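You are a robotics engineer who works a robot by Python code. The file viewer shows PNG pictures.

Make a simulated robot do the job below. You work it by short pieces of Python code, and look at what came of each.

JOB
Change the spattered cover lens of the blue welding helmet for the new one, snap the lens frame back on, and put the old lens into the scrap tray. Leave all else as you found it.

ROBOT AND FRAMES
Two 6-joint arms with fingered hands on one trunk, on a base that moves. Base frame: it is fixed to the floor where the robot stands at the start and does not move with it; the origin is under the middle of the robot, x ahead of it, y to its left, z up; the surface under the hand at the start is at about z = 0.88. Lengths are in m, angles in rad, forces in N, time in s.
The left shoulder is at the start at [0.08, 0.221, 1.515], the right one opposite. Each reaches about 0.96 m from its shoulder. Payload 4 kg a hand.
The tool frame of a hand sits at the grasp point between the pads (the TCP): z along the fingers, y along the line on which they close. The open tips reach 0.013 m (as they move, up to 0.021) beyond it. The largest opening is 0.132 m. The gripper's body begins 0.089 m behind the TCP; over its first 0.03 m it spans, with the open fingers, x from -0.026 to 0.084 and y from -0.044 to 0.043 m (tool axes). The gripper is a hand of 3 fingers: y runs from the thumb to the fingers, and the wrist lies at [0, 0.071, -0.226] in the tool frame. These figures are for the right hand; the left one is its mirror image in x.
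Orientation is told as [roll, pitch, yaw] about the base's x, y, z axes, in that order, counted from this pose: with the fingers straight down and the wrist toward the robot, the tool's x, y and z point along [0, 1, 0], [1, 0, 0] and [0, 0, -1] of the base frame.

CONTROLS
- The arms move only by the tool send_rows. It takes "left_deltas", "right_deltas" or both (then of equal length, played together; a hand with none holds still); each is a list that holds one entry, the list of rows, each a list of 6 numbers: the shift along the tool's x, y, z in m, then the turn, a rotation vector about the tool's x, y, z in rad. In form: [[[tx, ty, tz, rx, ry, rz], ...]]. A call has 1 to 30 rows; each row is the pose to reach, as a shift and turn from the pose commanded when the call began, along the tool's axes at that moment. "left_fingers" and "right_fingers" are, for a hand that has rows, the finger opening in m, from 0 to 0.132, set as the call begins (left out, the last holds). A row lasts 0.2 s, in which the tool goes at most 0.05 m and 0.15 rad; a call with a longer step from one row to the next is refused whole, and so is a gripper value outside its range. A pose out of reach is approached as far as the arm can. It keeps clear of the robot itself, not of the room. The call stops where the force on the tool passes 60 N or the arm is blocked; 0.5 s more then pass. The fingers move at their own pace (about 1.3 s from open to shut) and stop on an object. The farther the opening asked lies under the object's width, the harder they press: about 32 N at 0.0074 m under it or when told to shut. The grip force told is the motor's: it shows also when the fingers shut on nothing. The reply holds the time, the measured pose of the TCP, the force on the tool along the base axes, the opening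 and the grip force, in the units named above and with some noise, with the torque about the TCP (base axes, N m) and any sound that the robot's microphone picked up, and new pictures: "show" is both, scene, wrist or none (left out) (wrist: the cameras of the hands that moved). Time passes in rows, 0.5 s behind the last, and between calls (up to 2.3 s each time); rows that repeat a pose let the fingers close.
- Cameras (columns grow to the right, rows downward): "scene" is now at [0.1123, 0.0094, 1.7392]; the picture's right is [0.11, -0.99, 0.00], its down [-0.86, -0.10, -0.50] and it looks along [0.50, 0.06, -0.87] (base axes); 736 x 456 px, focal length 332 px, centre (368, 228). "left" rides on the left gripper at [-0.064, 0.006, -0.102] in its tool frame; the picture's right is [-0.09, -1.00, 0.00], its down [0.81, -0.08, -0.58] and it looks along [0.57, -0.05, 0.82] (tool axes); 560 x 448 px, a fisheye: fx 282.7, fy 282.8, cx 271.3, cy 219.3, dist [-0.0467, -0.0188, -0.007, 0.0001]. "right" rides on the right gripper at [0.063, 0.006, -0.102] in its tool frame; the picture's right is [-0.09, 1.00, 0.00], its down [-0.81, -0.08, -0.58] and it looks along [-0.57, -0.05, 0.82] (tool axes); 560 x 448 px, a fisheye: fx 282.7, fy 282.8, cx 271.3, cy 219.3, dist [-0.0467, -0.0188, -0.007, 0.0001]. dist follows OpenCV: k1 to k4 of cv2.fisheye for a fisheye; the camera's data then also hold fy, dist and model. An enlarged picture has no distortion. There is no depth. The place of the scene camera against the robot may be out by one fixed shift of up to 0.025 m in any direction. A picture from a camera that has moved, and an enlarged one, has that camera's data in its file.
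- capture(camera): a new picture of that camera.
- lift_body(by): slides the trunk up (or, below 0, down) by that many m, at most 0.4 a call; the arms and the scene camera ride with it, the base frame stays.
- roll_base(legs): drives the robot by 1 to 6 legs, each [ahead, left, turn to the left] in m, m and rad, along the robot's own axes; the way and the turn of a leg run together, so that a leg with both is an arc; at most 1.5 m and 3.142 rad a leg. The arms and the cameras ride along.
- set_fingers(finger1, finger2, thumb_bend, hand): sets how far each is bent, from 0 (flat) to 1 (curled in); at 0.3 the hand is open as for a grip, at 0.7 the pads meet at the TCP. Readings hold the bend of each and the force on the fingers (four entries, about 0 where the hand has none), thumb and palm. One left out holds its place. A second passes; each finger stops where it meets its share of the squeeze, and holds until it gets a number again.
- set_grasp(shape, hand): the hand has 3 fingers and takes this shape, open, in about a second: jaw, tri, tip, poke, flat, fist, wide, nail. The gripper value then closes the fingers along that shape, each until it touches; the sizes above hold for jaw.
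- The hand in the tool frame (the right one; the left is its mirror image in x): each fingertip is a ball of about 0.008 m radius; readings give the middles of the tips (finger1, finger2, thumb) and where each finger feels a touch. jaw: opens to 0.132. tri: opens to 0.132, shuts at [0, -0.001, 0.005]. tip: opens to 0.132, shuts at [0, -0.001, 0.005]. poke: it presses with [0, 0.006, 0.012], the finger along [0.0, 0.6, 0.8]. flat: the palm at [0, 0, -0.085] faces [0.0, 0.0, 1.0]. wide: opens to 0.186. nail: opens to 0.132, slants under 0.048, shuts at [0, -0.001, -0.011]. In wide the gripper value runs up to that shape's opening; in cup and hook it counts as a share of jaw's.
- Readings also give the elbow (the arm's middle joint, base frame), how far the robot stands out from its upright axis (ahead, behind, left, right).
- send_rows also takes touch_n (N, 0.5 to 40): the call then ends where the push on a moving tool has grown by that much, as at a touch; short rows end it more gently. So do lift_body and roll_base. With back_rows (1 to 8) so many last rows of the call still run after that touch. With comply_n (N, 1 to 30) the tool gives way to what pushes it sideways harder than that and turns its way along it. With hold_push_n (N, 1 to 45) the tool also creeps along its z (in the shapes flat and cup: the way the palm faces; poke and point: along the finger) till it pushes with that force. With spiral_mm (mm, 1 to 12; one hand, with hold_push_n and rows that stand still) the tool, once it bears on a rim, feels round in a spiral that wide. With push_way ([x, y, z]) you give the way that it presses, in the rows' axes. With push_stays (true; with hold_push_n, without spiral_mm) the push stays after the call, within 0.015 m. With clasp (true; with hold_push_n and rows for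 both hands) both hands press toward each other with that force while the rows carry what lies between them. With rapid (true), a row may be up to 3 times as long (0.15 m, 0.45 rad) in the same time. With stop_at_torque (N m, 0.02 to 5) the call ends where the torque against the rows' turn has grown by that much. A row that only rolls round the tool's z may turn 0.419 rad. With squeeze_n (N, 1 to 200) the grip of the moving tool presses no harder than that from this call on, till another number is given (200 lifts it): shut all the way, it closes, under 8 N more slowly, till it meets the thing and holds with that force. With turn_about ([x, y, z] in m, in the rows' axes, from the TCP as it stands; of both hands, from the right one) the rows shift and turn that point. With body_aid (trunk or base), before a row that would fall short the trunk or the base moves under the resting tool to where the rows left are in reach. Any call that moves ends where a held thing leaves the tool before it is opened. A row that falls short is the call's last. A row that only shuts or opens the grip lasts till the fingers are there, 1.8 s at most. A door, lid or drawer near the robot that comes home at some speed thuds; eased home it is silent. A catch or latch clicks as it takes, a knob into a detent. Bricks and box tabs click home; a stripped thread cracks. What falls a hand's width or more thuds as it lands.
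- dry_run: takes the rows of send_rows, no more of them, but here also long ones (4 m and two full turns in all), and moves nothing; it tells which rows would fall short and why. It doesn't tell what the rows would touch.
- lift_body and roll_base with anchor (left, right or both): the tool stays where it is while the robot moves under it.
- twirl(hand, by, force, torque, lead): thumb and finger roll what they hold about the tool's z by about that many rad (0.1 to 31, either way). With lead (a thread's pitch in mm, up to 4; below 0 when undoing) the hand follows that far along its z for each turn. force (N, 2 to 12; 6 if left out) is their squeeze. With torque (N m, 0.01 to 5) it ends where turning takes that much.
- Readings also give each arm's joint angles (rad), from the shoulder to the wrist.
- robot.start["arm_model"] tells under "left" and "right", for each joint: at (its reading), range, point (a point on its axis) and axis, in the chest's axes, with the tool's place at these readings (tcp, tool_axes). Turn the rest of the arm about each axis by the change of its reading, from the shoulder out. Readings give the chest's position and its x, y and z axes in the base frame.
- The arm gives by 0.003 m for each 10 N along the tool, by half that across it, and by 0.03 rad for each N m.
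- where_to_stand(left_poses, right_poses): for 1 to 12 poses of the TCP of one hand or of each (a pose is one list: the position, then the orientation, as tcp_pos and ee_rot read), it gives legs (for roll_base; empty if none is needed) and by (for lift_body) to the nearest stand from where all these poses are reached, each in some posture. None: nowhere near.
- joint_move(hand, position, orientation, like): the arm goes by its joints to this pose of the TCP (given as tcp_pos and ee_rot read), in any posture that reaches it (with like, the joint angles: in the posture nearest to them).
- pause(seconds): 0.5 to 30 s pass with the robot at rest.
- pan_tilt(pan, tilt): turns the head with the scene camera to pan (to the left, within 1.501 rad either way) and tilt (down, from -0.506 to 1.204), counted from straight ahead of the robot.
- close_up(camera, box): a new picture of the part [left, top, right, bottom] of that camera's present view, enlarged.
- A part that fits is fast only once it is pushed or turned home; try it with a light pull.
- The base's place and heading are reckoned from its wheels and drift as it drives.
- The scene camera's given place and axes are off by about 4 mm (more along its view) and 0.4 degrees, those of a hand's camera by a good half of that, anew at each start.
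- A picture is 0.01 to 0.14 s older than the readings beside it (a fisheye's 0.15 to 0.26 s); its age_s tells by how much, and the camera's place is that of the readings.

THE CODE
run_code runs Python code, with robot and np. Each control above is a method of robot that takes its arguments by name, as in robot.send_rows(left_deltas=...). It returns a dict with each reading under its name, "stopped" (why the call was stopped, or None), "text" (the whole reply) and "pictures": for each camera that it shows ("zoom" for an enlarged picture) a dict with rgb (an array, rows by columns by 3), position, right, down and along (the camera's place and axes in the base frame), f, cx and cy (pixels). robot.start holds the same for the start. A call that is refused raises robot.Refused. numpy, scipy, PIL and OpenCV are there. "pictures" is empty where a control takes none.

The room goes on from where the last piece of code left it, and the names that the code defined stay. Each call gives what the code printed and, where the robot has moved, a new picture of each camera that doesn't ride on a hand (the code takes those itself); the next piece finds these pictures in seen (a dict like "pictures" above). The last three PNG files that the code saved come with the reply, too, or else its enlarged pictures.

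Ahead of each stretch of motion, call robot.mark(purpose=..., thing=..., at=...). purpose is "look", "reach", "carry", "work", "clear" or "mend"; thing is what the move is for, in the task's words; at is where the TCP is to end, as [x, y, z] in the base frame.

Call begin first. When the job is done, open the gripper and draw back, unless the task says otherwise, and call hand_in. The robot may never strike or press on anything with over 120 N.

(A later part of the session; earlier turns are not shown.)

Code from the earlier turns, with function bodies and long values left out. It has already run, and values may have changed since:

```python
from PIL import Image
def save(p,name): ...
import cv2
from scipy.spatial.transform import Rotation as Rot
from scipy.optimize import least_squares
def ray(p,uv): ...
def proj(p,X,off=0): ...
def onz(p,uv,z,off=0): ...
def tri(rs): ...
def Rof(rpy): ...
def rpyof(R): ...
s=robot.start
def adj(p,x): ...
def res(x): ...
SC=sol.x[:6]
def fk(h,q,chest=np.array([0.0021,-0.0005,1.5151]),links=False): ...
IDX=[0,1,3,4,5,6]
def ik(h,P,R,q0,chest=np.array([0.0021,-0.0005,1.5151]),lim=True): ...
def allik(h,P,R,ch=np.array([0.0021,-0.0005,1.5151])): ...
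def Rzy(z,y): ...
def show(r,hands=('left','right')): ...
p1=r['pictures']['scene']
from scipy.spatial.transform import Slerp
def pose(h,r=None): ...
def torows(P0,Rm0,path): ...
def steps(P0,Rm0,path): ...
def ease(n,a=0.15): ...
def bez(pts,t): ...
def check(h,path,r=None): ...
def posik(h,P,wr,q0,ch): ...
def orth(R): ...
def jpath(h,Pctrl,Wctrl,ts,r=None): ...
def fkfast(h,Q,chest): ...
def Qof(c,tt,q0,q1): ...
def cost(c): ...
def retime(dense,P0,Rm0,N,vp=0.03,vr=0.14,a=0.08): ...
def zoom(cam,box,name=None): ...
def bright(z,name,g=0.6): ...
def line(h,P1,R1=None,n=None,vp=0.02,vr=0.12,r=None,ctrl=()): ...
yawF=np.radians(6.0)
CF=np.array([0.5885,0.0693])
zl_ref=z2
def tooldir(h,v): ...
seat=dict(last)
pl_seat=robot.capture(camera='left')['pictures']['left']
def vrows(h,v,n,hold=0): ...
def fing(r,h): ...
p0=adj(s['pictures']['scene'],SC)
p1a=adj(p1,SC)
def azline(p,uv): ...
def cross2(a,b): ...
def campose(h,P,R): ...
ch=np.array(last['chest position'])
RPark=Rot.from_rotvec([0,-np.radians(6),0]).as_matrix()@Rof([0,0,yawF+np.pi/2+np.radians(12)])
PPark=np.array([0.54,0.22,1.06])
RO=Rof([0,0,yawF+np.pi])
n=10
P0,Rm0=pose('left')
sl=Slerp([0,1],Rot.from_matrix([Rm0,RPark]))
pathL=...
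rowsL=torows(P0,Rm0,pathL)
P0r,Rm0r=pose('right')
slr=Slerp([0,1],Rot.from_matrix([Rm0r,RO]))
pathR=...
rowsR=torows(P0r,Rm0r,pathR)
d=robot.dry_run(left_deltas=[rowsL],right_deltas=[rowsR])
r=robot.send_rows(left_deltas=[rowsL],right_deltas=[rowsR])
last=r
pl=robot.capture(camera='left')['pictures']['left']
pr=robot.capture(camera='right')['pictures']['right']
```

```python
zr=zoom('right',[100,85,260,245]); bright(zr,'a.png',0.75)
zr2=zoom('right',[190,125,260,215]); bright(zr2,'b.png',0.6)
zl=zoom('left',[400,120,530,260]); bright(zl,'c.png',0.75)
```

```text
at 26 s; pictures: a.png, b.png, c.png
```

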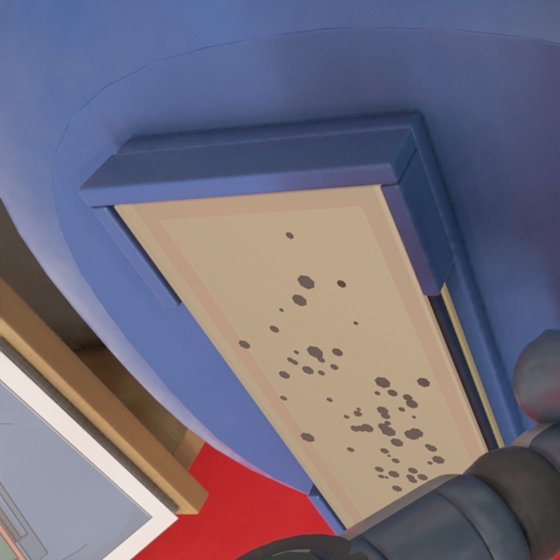

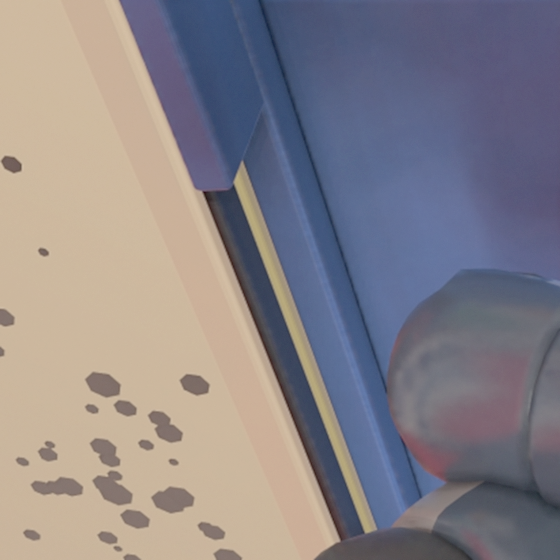

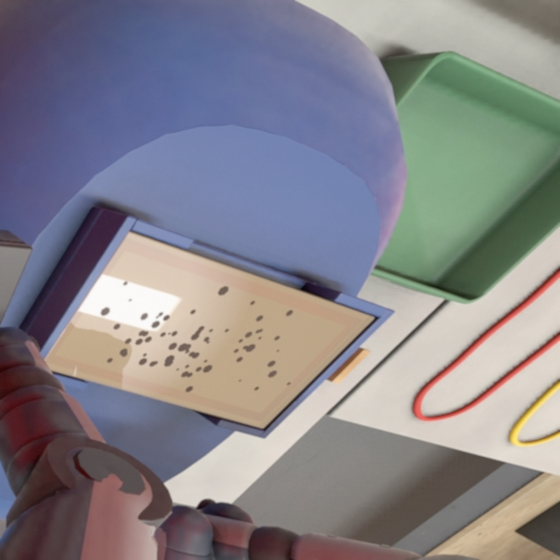

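```python
for nm,a,b in (('spot1',(290,235.5),(289,383.5)),('spot2',(244,344.5),(290,313)),('spot3',(307,437.5),(223.5,290.5)),('spot4',(306,282),(272,373.5)),('spot5',(423.5,382.5),(189,389)),('spot6',(341.5,284),(256.5,389)),
     ('holder FR',(79,190),(395,311)),('holder NR',(397,165),(266,437))):
    print(nm,tri([ray(zr,a),ray(zl,b)]))
zr3=zoom('right',[205,140,240,175]); bright(zr3,'a.png',0.55)
zs2=zoom('scene',[286,208,312,226]); bright(zs2,'b.png',0.6)
zl3=zoom('left',[445,135,505,195]); bright(zl3,'c.png',0.6)
for z in (zr,zr2,zr3,zl,zl3): print({k:v for k,v in z.items() if k!='rgb'})
```

```text
spot1 (array([0.5871, 0.0248, 1.0259]), [0.0009636200058315455, 0.000963620005831629])
spot2 (array([0.6077, 0.0523, 1.0266]), [0.0012526146721255045, 0.0012526146721255833])
spot3 (array([0.6044, 0.0826, 1.0271]), [0.0011046386444158393, 0.0011046386444155609])
spot4 (array([0.5877, 0.0353, 1.0259]), [0.0010219594385971029, 0.0010219594385969236])
spot5 (array([0.5703, 0.0615, 1.0264]), [0.0004925017055494836, 0.0004925017055495173])
spot6 (array([0.5805, 0.0353, 1.0261]), [0.0009134288479795508, 0.0009134288479794244])
holder FR (array([0.6229, 0.0161, 1.0266]), [0.0015297845290825113, 0.0015297845290825182])
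holder NR (array([0.5642, 0.0105, 1.0255]), [0.00028030971111105466, 0.00028030971111073867])
{'position': array([ 0.5157, -0.0523,  1.1353]), 'right': array([-0.9919,  0.0425, -0.1192]), 'down': array([-0.0684,  0.6121,  0.7878]), 'along': array([ 0.1064,  0.7896, -0.6042]), 'f': 724.6, 'cx': 588.8, 'cy': 471.9, 'age_s': 0.189}
{'position': array([ 0.5157, -0.0523,  1.1353]), 'right': array([-0.9919,  0.0424, -0.1192]), 'down': array([-0.0684,  0.6121,  0.7878]), 'along': array([ 0.1064,  0.7896, -0.6042]), 'f': 1618.7, 'cx': 563.9, 'cy': 584.4, 'age_s': 0.193}
{'position': array([ 0.5157, -0.0523,  1.1353]), 'right': array([-0.9919,  0.0425, -0.1192]), 'down': array([-0.0684,  0.6121,  0.7878]), 'along': array([ 0.1065,  0.7896, -0.6042]), 'f': 2089.0, 'cx': 655.5, 'cy': 754.8, 'age_s': 0.2}
{'position': array([0.5892, 0.2473, 1.1676]), 'right': array([ 0.3867, -0.9214,  0.0386]), 'down': array([-0.8086, -0.3187,  0.4945]), 'along': array([-0.4434, -0.2226, -0.8683]), 'f': 452.3, 'cx': -225.5, 'cy': 375.9, 'age_s': 0.205}
{'position': array([0.5892, 0.2473, 1.1676]), 'right': array([ 0.3867, -0.9214,  0.0386]), 'down': array([-0.8086, -0.3187,  0.4946]), 'along': array([-0.4434, -0.2225, -0.8683]), 'f': 1028.0, 'cx': -749.4, 'cy': 568.4, 'age_s': 0.218}
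at 29 s; pictures: a.png, b.png, c.png
```

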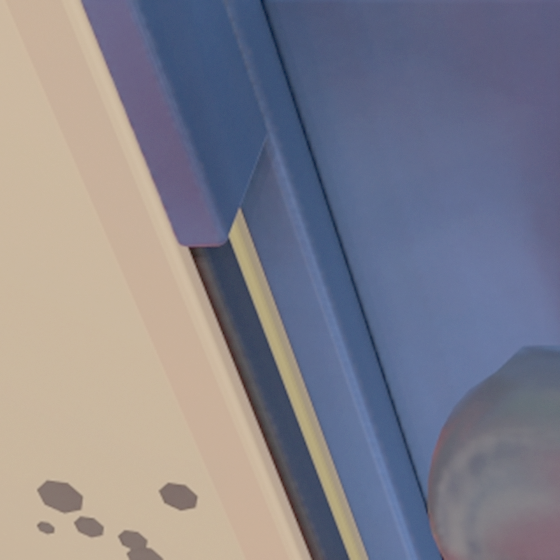

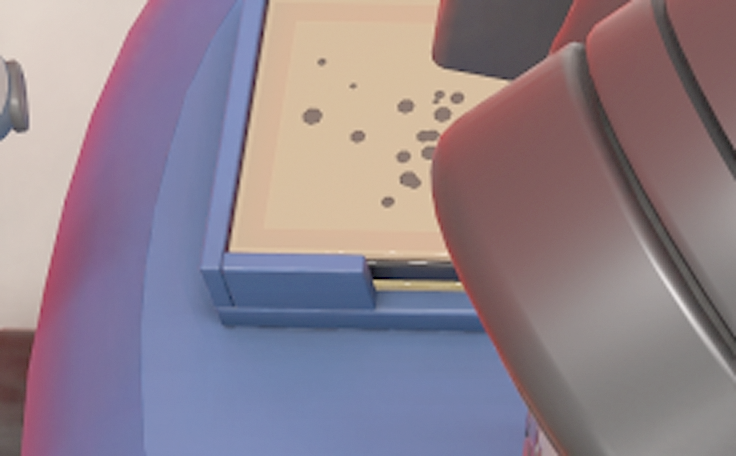

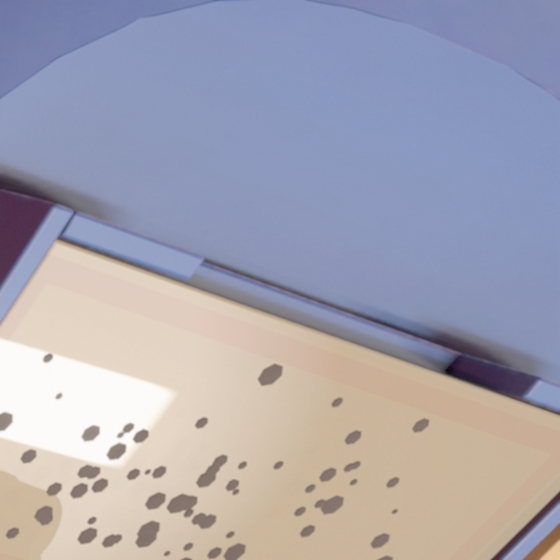

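```python
ex=np.array([np.cos(yawF),np.sin(yawF),0]); ey=np.array([-np.sin(yawF),np.cos(yawF),0]); ez=np.array([0,0,1.])
def loc(X,C=None):
    C=np.r_[CF,0] if C is None else C; d=np.asarray(X)-C; return np.array([d@ex,d@ey,d[2]])
def rectify(p,C,u,v,w,h,s,off=0):
    # picture of plane through C spanned by u (right), v (down); s = m per px
    jj,ii=np.meshgrid(np.arange(w)-w/2,np.arange(h)-h/2)
    X=C+s*(jj[...,None]*u+ii[...,None]*v); d=X-np.array(p['position'])
    c=np.stack([d@p['right'],d@p['down'],d@p['along']],-1)
    mx=(p['cx']+p['f']*c[...,0]/c[...,2]).astype(np.float32); my=(p['cy']+p['f']*c[...,1]/c[...,2]).astype(np.float32)
    return cv2.remap(np.asarray(p['rgb']),mx,my,cv2.INTER_CUBIC)
a=np.asarray(zr3['rgb']).astype(int)
zt=1.0275
X0=onz(zr3,(236,400),zt); xe=loc(X0)[0]; print('edge',loc(X0))
for u in range(170,410,3):
    o,d=ray(zr3,(u,400)); t=(xe-loc(o)[0])/(d@ex); X=o+d*t
    print(u,a[398:403,u].mean(0).round(),'z if vertical %.2f'%((X[2]-zt)*1000),'x if flat %.2f'%((loc(onz(zr3,(u,400),zt))[0]-xe)*1000))
im=rectify(zr,np.r_[CF,zt],-ey,-ex,700,450,0.0002); im2=rectify(zl,np.r_[CF,zt],-ey,-ex,700,450,0.0002)
Image.fromarray(np.vstack([im,im2])).save('a.png')
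```

```text
edge [-0.0268 -0.0167  1.0275]
170 [167. 140. 110.] z if vertical 8.54 x if flat 5.02
173 [168. 140. 109.] z if vertical 8.18 x if flat 4.79
176 [169. 139. 109.] z if vertical 7.82 x if flat 4.56
179 [164. 130. 103.] z if vertical 7.45 x if flat 4.33
182 [166. 130. 104.] z if vertical 7.08 x if flat 4.10
185 [165. 130. 103.] z if vertical 6.71 x if flat 3.87
188 [165. 130. 104.] z if vertical 6.34 x if flat 3.64
191 [165. 131. 104.] z if vertical 5.96 x if flat 3.42
194 [165. 130. 104.] z if vertical 5.59 x if flat 3.19
197 [165. 130. 104.] z if vertical 5.20 x if flat 2.96
200 [165. 130. 104.] z if vertical 4.82 x if flat 2.73
203 [165. 131. 104.] z if vertical 4.43 x if flat 2.50
206 [165. 131. 104.] z if vertical 4.05 x if flat 2.27
209 [165. 131. 104.] z if vertical 3.65 x if flat 2.05
212 [165. 131. 104.] z if vertical 3.26 x if flat 1.82
215 [164. 131. 104.] z if vertical 2.86 x if flat 1.59
218 [165. 131. 104.] z if vertical 2.46 x if flat 1.36
221 [165. 131. 104.] z if vertical 2.06 x if flat 1.14
224 [167. 135. 106.] z if vertical 1.65 x if flat 0.91
227 [170. 141. 110.] z if vertical 1.24 x if flat 0.68
230 [172. 143. 112.] z if vertical 0.83 x if flat 0.45
233 [173. 146. 114.] z if vertical 0.42 x if flat 0.23
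236 [167. 140. 109.] z if vertical 0.00 x if flat 0.00
239 [147. 122.  96.] z if vertical -0.42 x if flat -0.23
242 [140. 115.  94.] z if vertical -0.84 x if flat -0.45
245 [140. 115.  95.] z if vertical -1.27 x if flat -0.68
248 [86. 65. 56.] z if vertical -1.70 x if flat -0.91
251 [26. 15. 14.] z if vertical -2.14 x if flat -1.13
254 [28. 25. 25.] z if vertical -2.57 x if flat -1.36
257 [35. 32. 35.] z if vertical -3.01 x if flat -1.59
260 [36. 36. 40.] z if vertical -3.46 x if flat -1.81
263 [29. 32. 43.] z if vertical -3.90 x if flat -2.04
266 [23. 28. 43.] z if vertical -4.35 x if flat -2.26
269 [20. 26. 42.] z if vertical -4.81 x if flat -2.49
272 [18. 26. 42.] z if vertical -5.26 x if flat -2.71
275 [19. 26. 42.] z if vertical -5.72 x if flat -2.94
278 [20. 27. 43.] z if vertical -6.19 x if flat -3.17
281 [21. 27. 43.] z if vertical -6.65 x if flat -3.39
284 [21. 27. 42.] z if vertical -7.13 x if flat -3.62
287 [19. 25. 40.] z if vertical -7.60 x if flat -3.84
290 [81. 75. 63.] z if vertical -8.08 x if flat -4.07
293 [134. 117.  72.] z if vertical -8.56 x if flat -4.29
296 [139. 121.  73.] z if vertical -9.05 x if flat -4.52
299 [133. 115.  70.] z if vertical -9.54 x if flat -4.74
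302 [120. 103.  71.] z if vertical -10.03 x if flat -4.97
305 [112.  98.  74.] z if vertical -10.53 x if flat -5.19
308 [116. 101.  82.] z if vertical -11.03 x if flat -5.41
311 [50. 52. 70.] z if vertical -11.54 x if flat -5.64
314 [38. 51. 85.] z if vertical -12.05 x if flat -5.86
317 [39. 54. 89.] z if vertical -12.56 x if flat -6.09
320 [40. 54. 89.] z if vertical -13.08 x if flat -6.31
323 [41. 55. 91.] z if vertical -13.60 x if flat -6.53
326 [41. 55. 91.] z if vertical -14.13 x if flat -6.76
329 [42. 56. 93.] z if vertical -14.66 x if flat -6.98
332 [42. 55. 92.] z if vertical -15.19 x if flat -7.21
335 [43. 57. 94.] z if vertical -15.73 x if flat -7.43
338 [45. 59. 95.] z if vertical -16.28 x if flat -7.65
341 [46. 60. 97.] z if vertical -16.83 x if flat -7.87
344 [46. 59. 97.] z if vertical -17.38 x if flat -8.10
347 [47. 61. 99.] z if vertical -17.94 x if flat -8.32
350 [ 46.  61. 100.] z if vertical -18.50 x if flat -8.54
353 [ 53.  69. 112.] z if vertical -19.07 x if flat -8.77
356 [ 49.  68. 114.] z if vertical -19.64 x if flat -8.99
359 [ 49.  67. 115.] z if vertical -20.22 x if flat -9.21
362 [ 46.  64. 108.] z if vertical -20.80 x if flat -9.43
365 [38. 50. 86.] z if vertical -21.39 x if flat -9.66
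368 [30. 44. 78.] z if vertical -21.98 x if flat -9.88
371 [27. 42. 77.] z if vertical -22.58 x if flat -10.10
374 [26. 43. 79.] z if vertical -23.18 x if flat -10.32
377 [26. 42. 78.] z if vertical -23.79 x if flat -10.54
380 [26. 43. 78.] z if vertical -24.40 x if flat -10.77
383 [26. 42. 77.] z if vertical -25.02 x if flat -10.99
386 [24. 39. 73.] z if vertical -25.65 x if flat -11.21
389 [20. 32. 58.] z if vertical -26.28 x if flat -11.43
392 [10. 19. 38.] z if vertical -26.92 x if flat -11.65
395 [33. 47. 78.] z if vertical -27.56 x if flat -11.87
398 [38. 54. 90.] z if vertical -28.20 x if flat -12.10
401 [40. 56. 94.] z if vertical -28.86 x if flat -12.32
404 [41. 56. 95.] z if vertical -29.52 x if flat -12.54
407 [45. 59. 99.] z if vertical -30.18 x if flat -12.76
at 29 s; pictures: a.png
```

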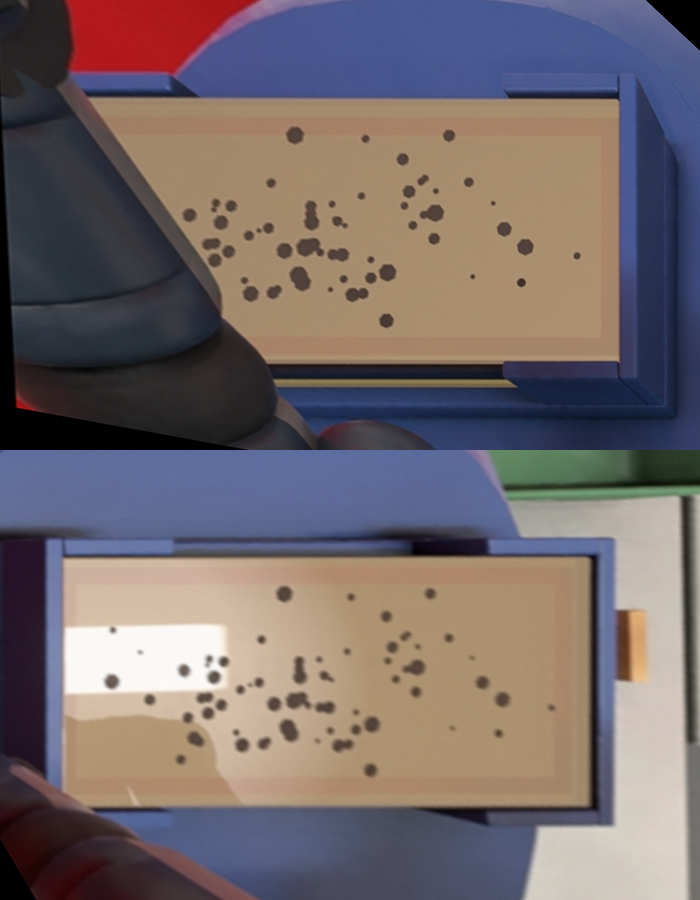

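```python
print(seat.get('right_touch'), [pose('right',seat)[0]+pose('right',seat)[1]@np.array(t) for t in seat.get('right_touch',[]) if t is not None and len(t)==3])
print([pose('left',seat)[0]+pose('left',seat)[1]@np.array(t) for t in seat['left_touch']])
views={'C':dict(zr=zr,zl=zl,r=dict(last))}
rows=line('right',[0.5875,0.0697,1.062],RO,n=7,ctrl=[[0.555,0.055,1.075]])
d=robot.dry_run(right_deltas=[rows]); print(d['text']); assert 'every row is in reach' in d['text']
robot.mark(purpose='reach',thing='spattered cover lens',at=[0.5875,0.0697,1.062])
r=robot.send_rows(right_deltas=[rows],right_fingers=0.066); last=r; show(r); fing(r,'right'); fing(r,'left')
pr=robot.capture(camera='right')['pictures']['right']; bright(pr,'a.png',0.7)
zr=zoom('right',[160,50,390,280]); bright(zr,'b.png',0.75)
zl=zoom('left',[400,120,545,290]); bright(zl,'c.png',0.75)
```

```text
[None, None, [0.0022, 0.0038, 0.001]] [array([0.5141, 0.0686, 1.0169])]
[array([0.5933, 0.1326, 1.0291]), array([0.5706, 0.1299, 1.0292]), array([0.5954, 0.0078, 1.032 ])]
every row is in reach
right fingertips at the last pose, as now bent (base frame): [[0.592, 0.059, 1.06], [0.587, 0.082, 1.059], [0.584, 0.07, 1.062]]
t 33.4 stopped None
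left pos [0.5406, 0.2229, 1.0601] rot [-0.098, 0.029, 1.875] F [0.1, -0.6, -0.9] M [0.01, 0.01, -0.02] w 0.1227 ff 32.1 q [0.454, 0.222, 0.0, 1.834, 0.803, -1.948, 1.735]
right pos [0.5873, 0.0708, 1.0616] rot [-0.002, 0.0, -3.042] F [-0.2, -0.9, 0.2] M [0.01, 0.02, -0.02] w 0.0664 ff 0.0 q [-0.778, 0.599, 0.0, 1.264, -0.433, -1.307, -2.466]
   right joints allow a turn about the tool's z of: [1.571, -0.349]
   trunk travel left (down, up): [-0.768, 0.072]
   robot x, y, heading: [0.0207, -0.1311, 0.002]
   chest position: [0.0242, -0.1253, 1.5151]
{'right_finger_force': 0.0, 'right_bend': [0.5, 0.5, 0.5], 'right_finger forces': [0.0, 0.0, 0.0, 0.0, 0.0, 0.0], 'right_fingertips': [[0.0119, 0.041, 0.0046], [-0.0116, 0.0415, 0.005], [-0.0002, -0.0418, 0.0039]]}
{'left_finger_force': 32.1, 'left_bend': [0.34, 0.34, 0.33], 'left_finger forces': [15.0, 15.7, 0.1, 0.1, 30.3, 0.0], 'left_fingertips': [[-0.0127, 0.0659, 0.0064], [0.0119, 0.0651, 0.0062], [-0.0006, -0.0674, 0.0044]], 'left_touch': [[-0.01, 0.0617, 0.0035], [0.0118, 0.0619, 0.0044], [0.0006, -0.0625, 0.0035]]}
at 33 s; pictures: scene, a.png, b.png, c.png
```

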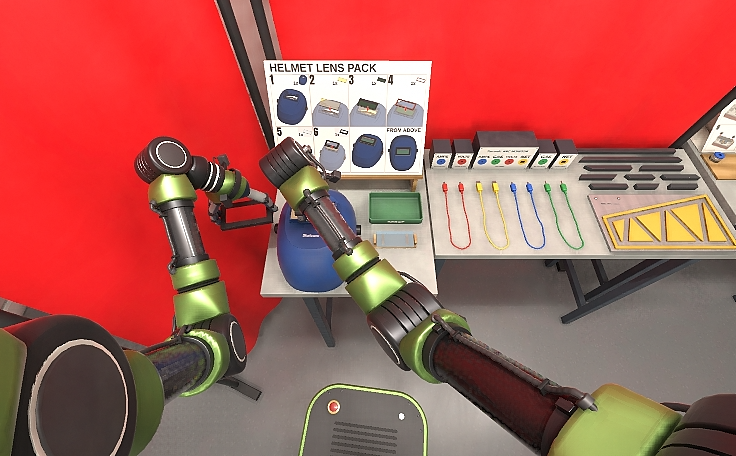

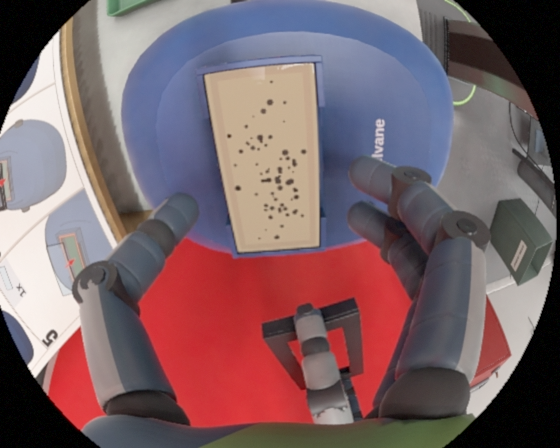

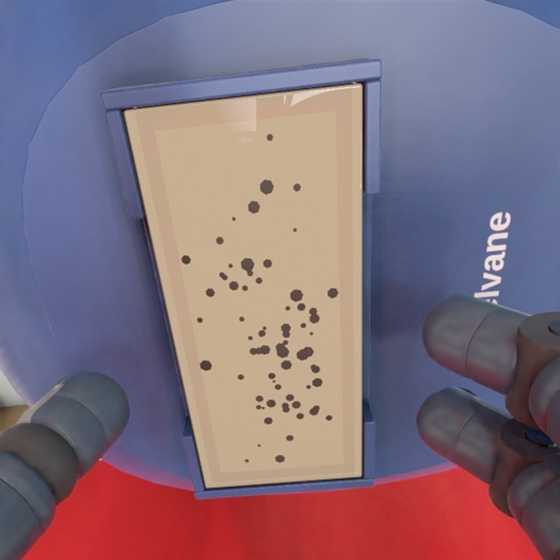

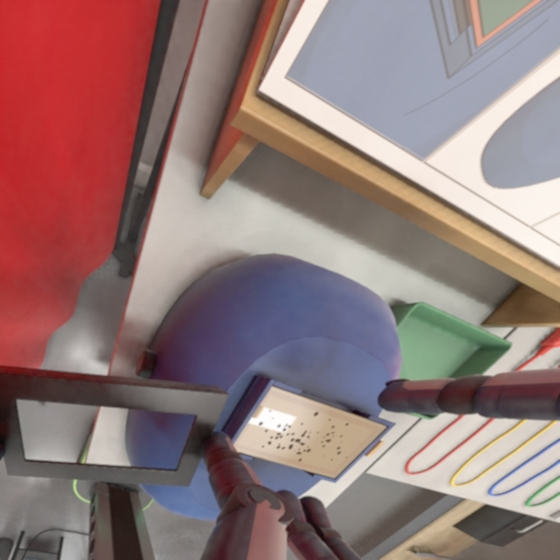

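```python
views['D']=dict(zr=zr,r=dict(last))
cD=[(124,110),(362,84),(362,478),(204,484)]
for z in (1.025,1.0275,1.030):
    P=np.array([onz(zr,a,z) for a in cD]); print(z,P.mean(0),[round(float(np.linalg.norm(P[i]-P[(i+1)%4])),4) for i in range(4)],np.degrees(np.arctan2(*(P[3]-P[0]+P[2]-P[1])[[1,0]]))-90)
def blobs(p,thr=0.62):
    a=np.asarray(p['rgb']).astype(float); g=a[...,0]
    bg=cv2.medianBlur(np.asarray(p['rgb'])[...,0].astype(np.uint8),41).astype(float)
    m=((g<thr*bg)&(bg>70)).astype(np.uint8); n,lab,st,cen=cv2.connectedComponentsWithStats(m)
    return np.array([cen[i] for i in range(1,n) if 5<st[i,4]<400 and st[i,2]<25 and st[i,3]<25])
def snap(p,uv):
    b=blobs(p); d=np.linalg.norm(b-np.array(uv),axis=1); i=d.argmin(); return (b[i] if d[i]<4 else None)
spD=[(270,137),(186,259.5),(205.5,365.5),(266.5,187),(332.5,293),(297,187.5),(280,458.5),(329.5,417.5)]
spD=[snap(zr,a) for a in spD]; spX=[onz(zr,a,1.0275) for a in spD]
# left hover view A, kept camera data
zlA=dict(position=np.array([0.651,0.0816,1.1879]),right=np.array([0.1931,-0.9811,-0.0029]),down=np.array([-0.8019,-0.1595,0.5757]),along=np.array([-0.5653,-0.1088,-0.8176]),f=530.3,cx=266.2,cy=454.6)
zrA=dict(position=np.array([0.4906,-0.0589,1.1186]),right=np.array([-0.979,0.0941,-0.1806]),down=np.array([-0.1164,0.4686,0.8757]),along=np.array([0.1671,0.8784,-0.4478]),f=432.7,cx=535.5,cy=467.6)
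for nm,p in (('zrC',views['C']['zr']),('zlC',views['C']['zl']),('zl_ref',zl_ref),('zlA',zlA),('zrA',zrA)):
    print(nm,[tuple(np.round(proj(p,X)).astype(int).tolist()) for X in spX])
```

```text
1.025 [0.5879 0.0722 1.025 ] [0.0526, 0.1133, 0.0537, 0.111] 5.835277985014542
1.0275 [0.5879 0.071  1.0275] [0.0517, 0.1112, 0.0528, 0.109] 5.835277985014528
1.03 [0.5879 0.0698 1.03  ] [0.0507, 0.1092, 0.0518, 0.107] 5.835277985014528
zrC [(288, 236), (244, 344), (306, 436), (305, 282), (421, 382), (340, 284), (422, 519), (462, 489)]
zlC [(299, 385), (301, 311), (233, 287), (283, 374), (196, 390), (266, 390), (109, 308), (114, 360)]
zl_ref [(387, 342), (340, 285), (258, 277), (364, 337), (295, 359), (359, 350), (164, 312), (203, 348)]
zlA [(403, 356), (339, 276), (237, 266), (374, 348), (284, 382), (367, 368), (118, 314), (166, 366)]
zrA [(300, 293), (292, 353), (341, 404), (316, 320), (397, 377), (337, 321), (416, 450), (434, 435)]
at 33 s; pictures: none, as the robot has not moved
```

```python
zt1=zoom('right',[155,180,215,240]); zt2=zoom('right',[335,145,415,245]); zt3=zoom('left',[490,180,530,220])
P,R=pose('right'); tipsR=[P+R@np.array(t) for t in last['right_fingertips']]
def drawball(z,Xs,name,rad=0.008,g=0.6):
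    a=np.ascontiguousarray((255*(np.asarray(z['rgb'])/255.)**g).astype(np.uint8))
    for X in Xs:
        d=X-z['position']; d/=np.linalg.norm(d); u=np.cross(d,[0.3,0.2,1]); u/=np.linalg.norm(u); v=np.cross(d,u)
        pts=np.array([proj(z,X+rad*(np.cos(t)*u+np.sin(t)*v)) for t in np.linspace(0,2*np.pi,60)])
        cv2.polylines(a,[pts.round().astype(np.int32)],True,(0,255,0),1); c=proj(z,X); cv2.circle(a,(int(c[0]),int(c[1])),2,(0,255,0),-1); print(name,c)
    Image.fromarray(a).save(name)
drawball(zt1,tipsR[2:],'a.png'); drawball(zt2,tipsR[:2],'b.png'); drawball(zt3,tipsR[2:],'c.png')
```

```text
a.png [257.5719 267.7129]
b.png [196.3092 155.015 ]
b.png [173.428  388.1424]
c.png [475.8819  97.275 ]
at 33 s; pictures: a.png, b.png, c.png
```

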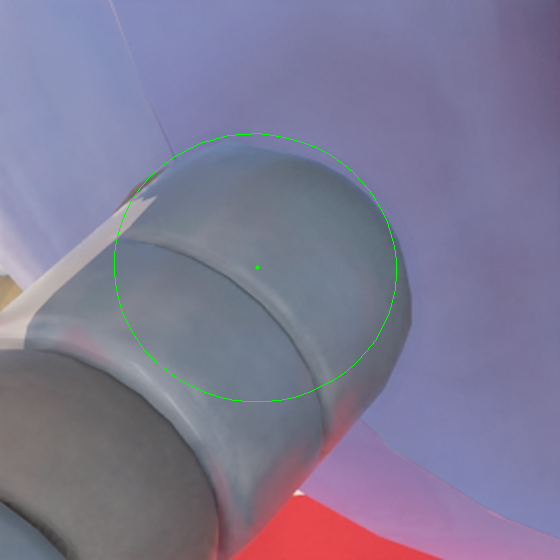

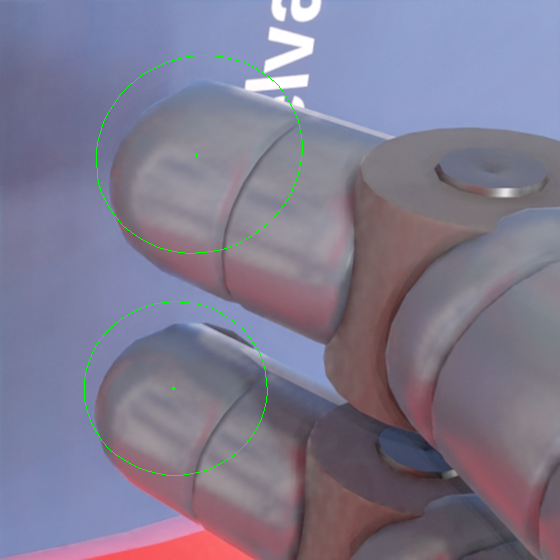

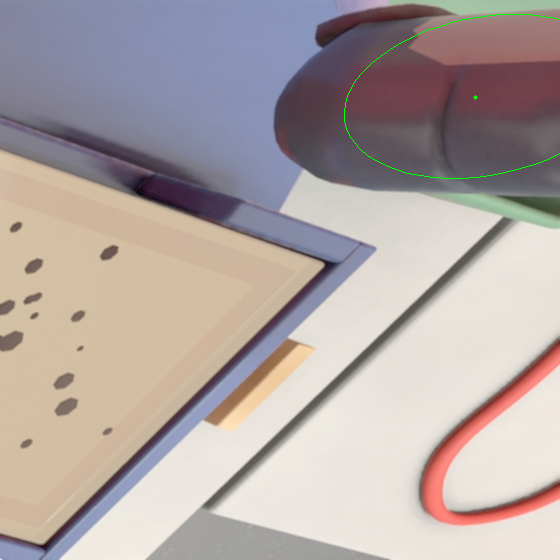

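```python
OBS={'zrD':(zr,'R',1,dict(enumerate(spD))),
 'zrC':(views['C']['zr'],'R',1,{0:(290,235.5),1:(244,344.5),2:(307,437.5),3:(306,282),4:(423.5,382.5),5:(341.5,284)}),
 'zlC':(views['C']['zl'],'L',1,{0:(289,383.5),1:(290,313),2:(223.5,290.5),3:(272,373.5),4:(189,389),5:(256.5,389),6:(105,311),7:(110,361)}),
 'zlref':(zl_ref,'L',0,{0:(385,339),1:(339,285),2:(263,278),3:(362,335),4:(297,355),5:(357,347),6:(175,311),7:(211,345)}),
 'zlA':(zlA,'L',0,{0:(403.5,355.5),1:(341.5,279),2:(244.5,270.5),3:(375,349),4:(289,381),5:(369,367.5),6:(130.5,316.5),7:(175.5,365.5)}),
 'zrA':(zrA,'R',0,{0:(296,292),1:(288,352.5),3:(311,319.5),5:(332,321)})}
def camfix(p,e,n=None):
    A=np.c_[p['right'],p['down'],p['along']]; A2=A@Rot.from_rotvec(e[3:6]).as_matrix(); q=dict(p); q['position']=np.array(p['position'])+A@e[:3]
    if n is not None: q['position']=q['position']+n[:3]; A2=Rot.from_rotvec(n[3:]).as_matrix()@A2
    q['right'],q['down'],q['along']=A2.T; return q
tipobs=[(zt1,'R',tipsR[2],(270,283)),(zt2,'R',tipsR[0],(208,178)),(zt2,'R',tipsR[1],(184,409)),(zt3,'L',tipsR[2],(400,103))]
def unpack(x): return dict(R=x[:6],L=x[6:12]),x[12],x[13:29].reshape(8,2),x[29:32],x[32:].reshape(-1,6)
def resid(x):
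    E,z,S,sh,Nz=unpack(x); e=[]
    for k,(nm,(p,c,after,ob)) in enumerate(OBS.items()):
        q=camfix(p,E[c],Nz[k])
        for i,uv in ob.items():
            X=np.r_[S[i],z]
            if not after: X=X+np.r_[sh[:2],0]+sh[2]*np.cross(ez,X-np.r_[CF,z])
            o,d=ray(q,uv); e+=list(np.cross(X-o,d)/0.00025)
    for p,c,X,uv in tipobs:
        o,d=ray(camfix(p,E[c]),uv); e+=list(np.cross(X-o,d)/(0.0007 if c=='R' else 0.0012))
    for c in 'RL': e+=list(E[c]/np.r_[0.002,0.002,0.003,0.004,0.004,0.004])
    e+=list(sh/np.r_[0.001,0.001,0.005]); e+=list((Nz/np.r_[0.0004,0.0004,0.0004,0.002,0.002,0.002]).ravel())
    return np.array(e)
x0=np.r_[np.zeros(12),1.0275,np.array(spX)[:,:2].ravel(),np.zeros(3),np.zeros(36)]
o=least_squares(resid,x0,x_scale=0.001); E,zL_,S,sh,Nz=unpack(o.x); cov=np.linalg.inv(o.jac.T@o.jac)
print(E,zL_,'+-',np.sqrt(cov[12,12]),sh,o.cost,len(o.fun)); print(Nz)
q=camfix(zr,E['R'],Nz[0]); P=np.array([onz(q,a,zL_) for a in cD]); print(P.mean(0),[round(float(np.linalg.norm(P[i]-P[(i+1)%4])),4) for i in range(4)],np.degrees(np.arctan2(*(P[3]-P[0]+P[2]-P[1])[[1,0]]))-90)
```

```text
{'R': array([-0.0008, -0.0013,  0.0011,  0.003 ,  0.0008, -0.0015]), 'L': array([ 0.0005,  0.0003, -0.0054, -0.0013, -0.0023, -0.0007])} 1.0272554766076851 +- 0.0006922904899769093 [ 0.0005  0.0001 -0.0009] 16.2434827491385 189
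[[-0.0003 -0.0002 -0.0001 -0.0008  0.001   0.0002]
 [ 0.0004  0.      0.0001 -0.0003 -0.001  -0.0009]
 [-0.0001  0.0002 -0.0002  0.001   0.0002 -0.0005]
 [ 0.0001 -0.0002  0.0004 -0.0003  0.0005  0.0011]
 [ 0.      0.0001 -0.0001  0.0002 -0.0001 -0.0007]
 [-0.0002  0.0001 -0.      0.0002  0.0003  0.0009]]
[0.5882 0.069  1.0273] [0.0511, 0.1096, 0.052, 0.1074] 5.954025522855886
at 33 s; pictures: none, as the robot has not moved
```

```python
ER,EL=E['R'],E['L']; CL=np.array([0.5882,0.069,1.0271]); yawL=np.radians(5.95); RO=Rof([0,0,yawL+np.pi])
robot.mark(purpose='reach',thing='spattered cover lens',at=[0.5882,0.069,1.0305])
r=robot.send_rows(right_deltas=[line('right',[0.5880,0.069,1.0305],RO,n=4)],touch_n=3); last=r; show(r,['right']); fing(r,'right')
zr=zoom('right',[140,60,410,330]); bright(zr,'a.png',0.75)
zl=zoom('left',[420,130,520,260]); bright(zl,'b.png',0.75)
q=camfix(zr,ER)
for sx,sy in ((1,-1),(-1,-1),(-1,1),(1,1)): print(proj(q,CL+sx*0.0255*ex+sy*0.054*ey))
```

```text
t 35.3 stopped None
right pos [0.5873, 0.0684, 1.0295] rot [0.001, -0.002, -3.034] F [0.4, -0.8, 0.4] M [-0.02, -0.02, 0.0] w 0.0664 ff 0.0 q [-0.775, 0.583, 0.0, 1.199, -0.436, -1.23, -2.442]
   right joints allow a turn about the tool's z of: [1.396, -0.349]
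   trunk travel left (down, up): [-0.768, 0.072]
   robot x, y, heading: [0.0207, -0.1311, 0.002]
   chest position: [0.0241, -0.1253, 1.5151]
{'right_finger_force': 0.0, 'right_bend': [0.5, 0.5, 0.5], 'right_finger forces': [0.0, 0.1, 0.1, 0.0, 0.0, 0.1], 'right_fingertips': [[0.0119, 0.041, 0.0046], [-0.0116, 0.0415, 0.005], [-0.0002, -0.0418, 0.0039]]}
[121.0309 109.9585]
[372.1778  84.8684]
[358.798  451.9393]
[208.4947 461.0557]
at 35 s; pictures: scene, a.png, b.png
```

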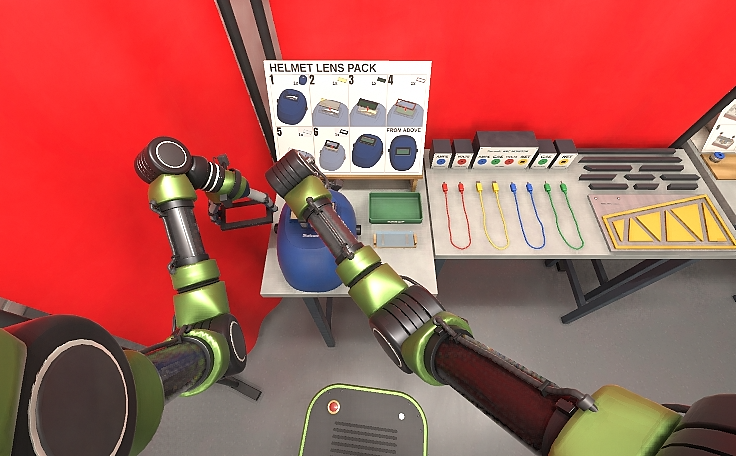

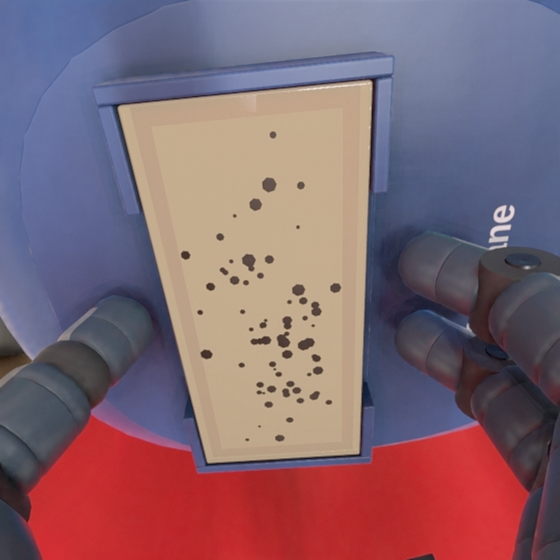

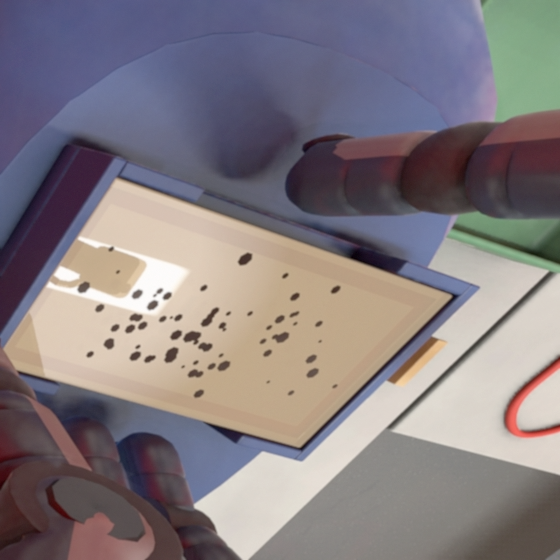

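```python
d=tooldir('right',[0.0006,0.0003,0.0004])+[0,0,0]
r=robot.send_rows(right_deltas=[[d,d]],right_fingers=0.0,squeeze_n=6); last=r; show(r,['right']); fing(r,'right')
zr=zoom('right',[140,60,410,330]); bright(zr,'a.png',0.75)
zl=zoom('left',[420,130,520,260]); bright(zl,'b.png',0.75)
zc=zoom('right',[180,160,360,250]); bright(zc,'c.png',0.6)
```

```text
t 36.9 stopped None
right pos [0.5884, 0.0682, 1.0291] rot [0.001, -0.002, -3.034] F [0.3, 0.0, 0.2] M [0.02, 0.0, 0.01] w 0.0484 ff 6.0 q [-0.775, 0.585, 0.0, 1.196, -0.436, -1.229, -2.442]
   right joints allow a turn about the tool's z of: [1.396, -0.349]
   trunk travel left (down, up): [-0.768, 0.072]
   robot x, y, heading: [0.0207, -0.1311, 0.002]
   chest position: [0.0243, -0.1253, 1.5151]
{'right_finger_force': 6.0, 'right_bend': [0.56, 0.56, 0.55], 'right_finger forces': [2.6, 2.7, 0.0, 0.0, 5.4, 0.0], 'right_fingertips': [[0.0115, 0.0321, 0.005], [-0.0126, 0.0329, 0.0053], [-0.0004, -0.0314, 0.0025]], 'right_touch': [[0.0117, 0.027, 0.0038], [-0.0116, 0.026, 0.0042], [-0.0006, -0.0246, 0.0036]]}
at 37 s; pictures: scene, a.png, b.png, c.png
```

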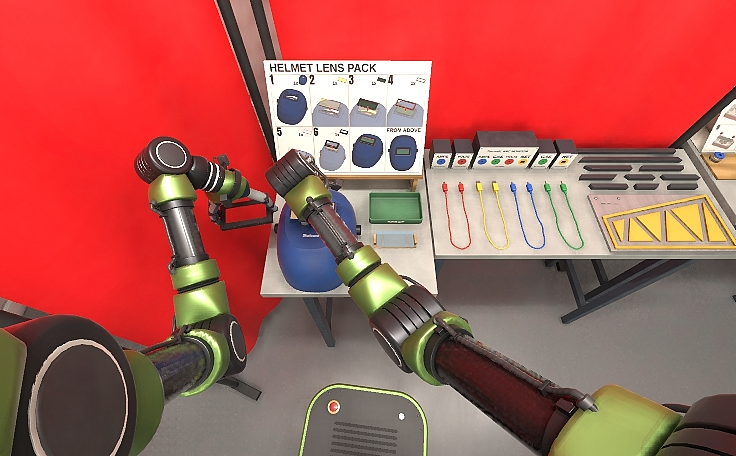

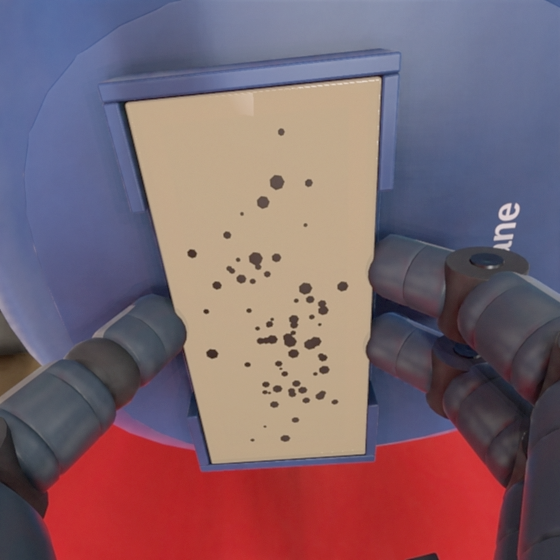

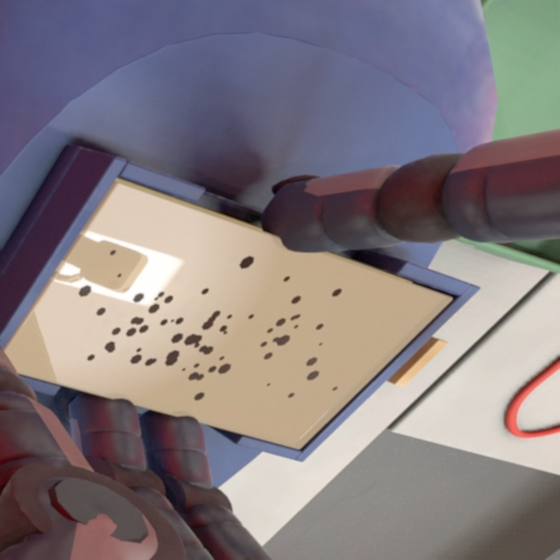

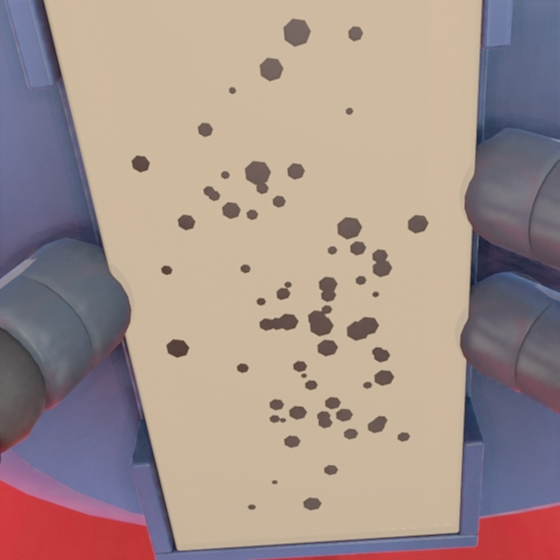

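```python
old_in=dict(r=dict(last),zr=zr,zl=zl,zc=zc,pr=robot.capture(camera='right')['pictures']['right'])
robot.mark(purpose='carry',thing='spattered cover lens',at=[0.5884,0.068,1.055])
rows=[tooldir('right',[0,0,z])+[0,0,0] for z in (0.002,0.005,0.010,0.018,0.026)]
r=robot.send_rows(right_deltas=[rows],touch_n=3); last=r; show(r,['right']); fing(r,'right')
zr=zoom('right',[140,60,410,330]); bright(zr,'a.png',0.75)
zl=zoom('left',[420,130,520,260]); bright(zl,'b.png',0.75)
```

```text
t 38.6 stopped None
right pos [0.5883, 0.0694, 1.0567] rot [-0.001, -0.002, -3.034] F [0.6, -0.2, 0.0] M [0.01, 0.01, -0.01] w 0.0484 ff 5.9 q [-0.775, 0.597, 0.0, 1.253, -0.426, -1.292, -2.471]
   right joints allow a turn about the tool's z of: [1.571, -0.349]
   trunk travel left (down, up): [-0.768, 0.072]
   robot x, y, heading: [0.0207, -0.1311, 0.002]
   chest position: [0.0241, -0.1253, 1.5151]
{'right_finger_force': 5.9, 'right_bend': [0.56, 0.56, 0.55], 'right_finger forces': [2.7, 2.7, 0.0, 0.0, 5.4, 0.0], 'right_fingertips': [[0.0115, 0.0321, 0.005], [-0.0126, 0.0329, 0.0053], [-0.0004, -0.0314, 0.0025]], 'right_touch': [[0.0118, 0.0263, 0.0036], [-0.0109, 0.0258, 0.0045], [-0.0001, -0.0258, 0.0037]]}
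at 39 s; pictures: scene, a.png, b.png
```

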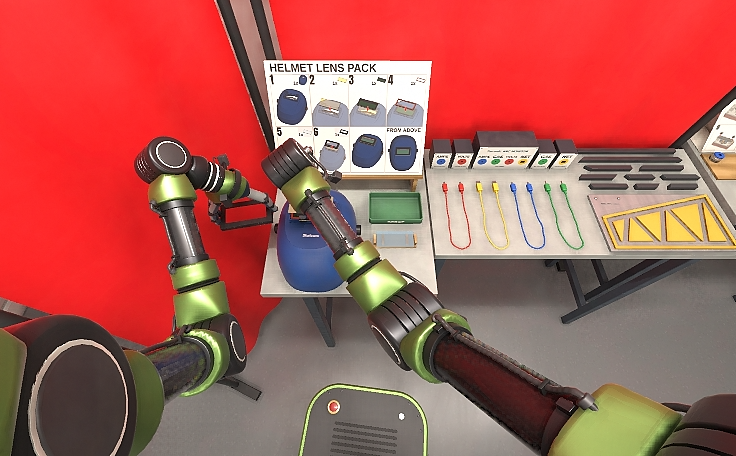

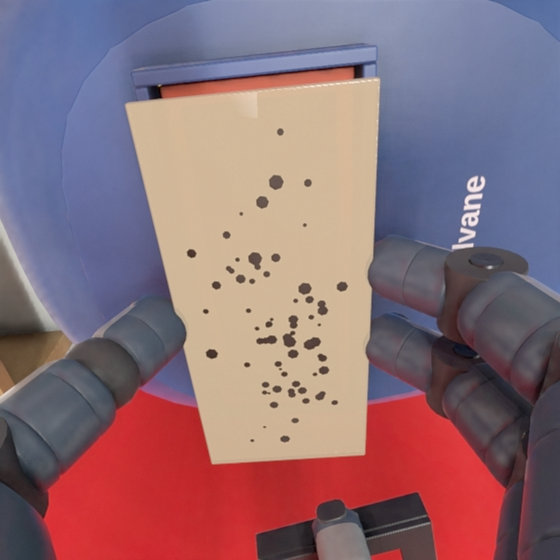

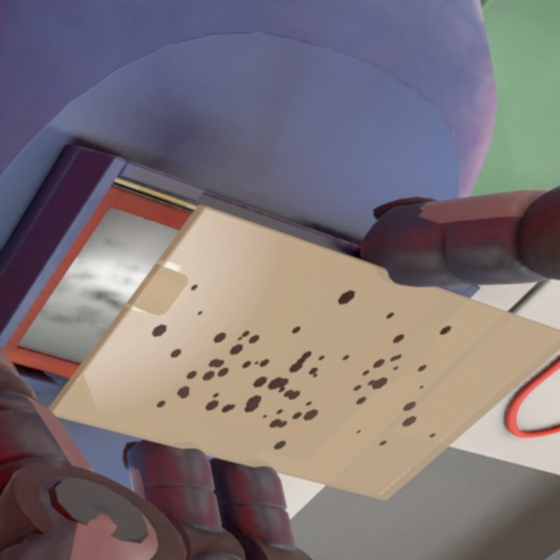

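```python
zt=zoom('scene',[362,186,432,256],'a.png')
pr=robot.capture(camera='right')['pictures']['right']; zf=zoom('right',[60,120,500,400]); bright(zf,'b.png',0.6)
P,R=pose('right'); q=camfix(zf,ER)
def tplane(q,x0,name):
    im=rectify(q,P+R@np.array([x0,0,-0.02]),R[:,1],R[:,2],800,400,0.0002)
    im=np.ascontiguousarray((255*(im/255.)**0.6).astype(np.uint8))
    for y in range(-80,81,10): cv2.line(im,(400+y*5,0),(400+y*5,399),(0,255,0) if y%50 else (255,255,0),1)
    for z in range(-60,21,10): cv2.line(im,(0,300+z*5),(799,300+z*5),(0,255,0) if z else (255,255,0),1)
    return im
Image.fromarray(np.vstack([tplane(q,0,''),tplane(q,0.012,'')])).save('c.png')
```

```text
at 39 s; pictures: a.png, b.png, c.png
```

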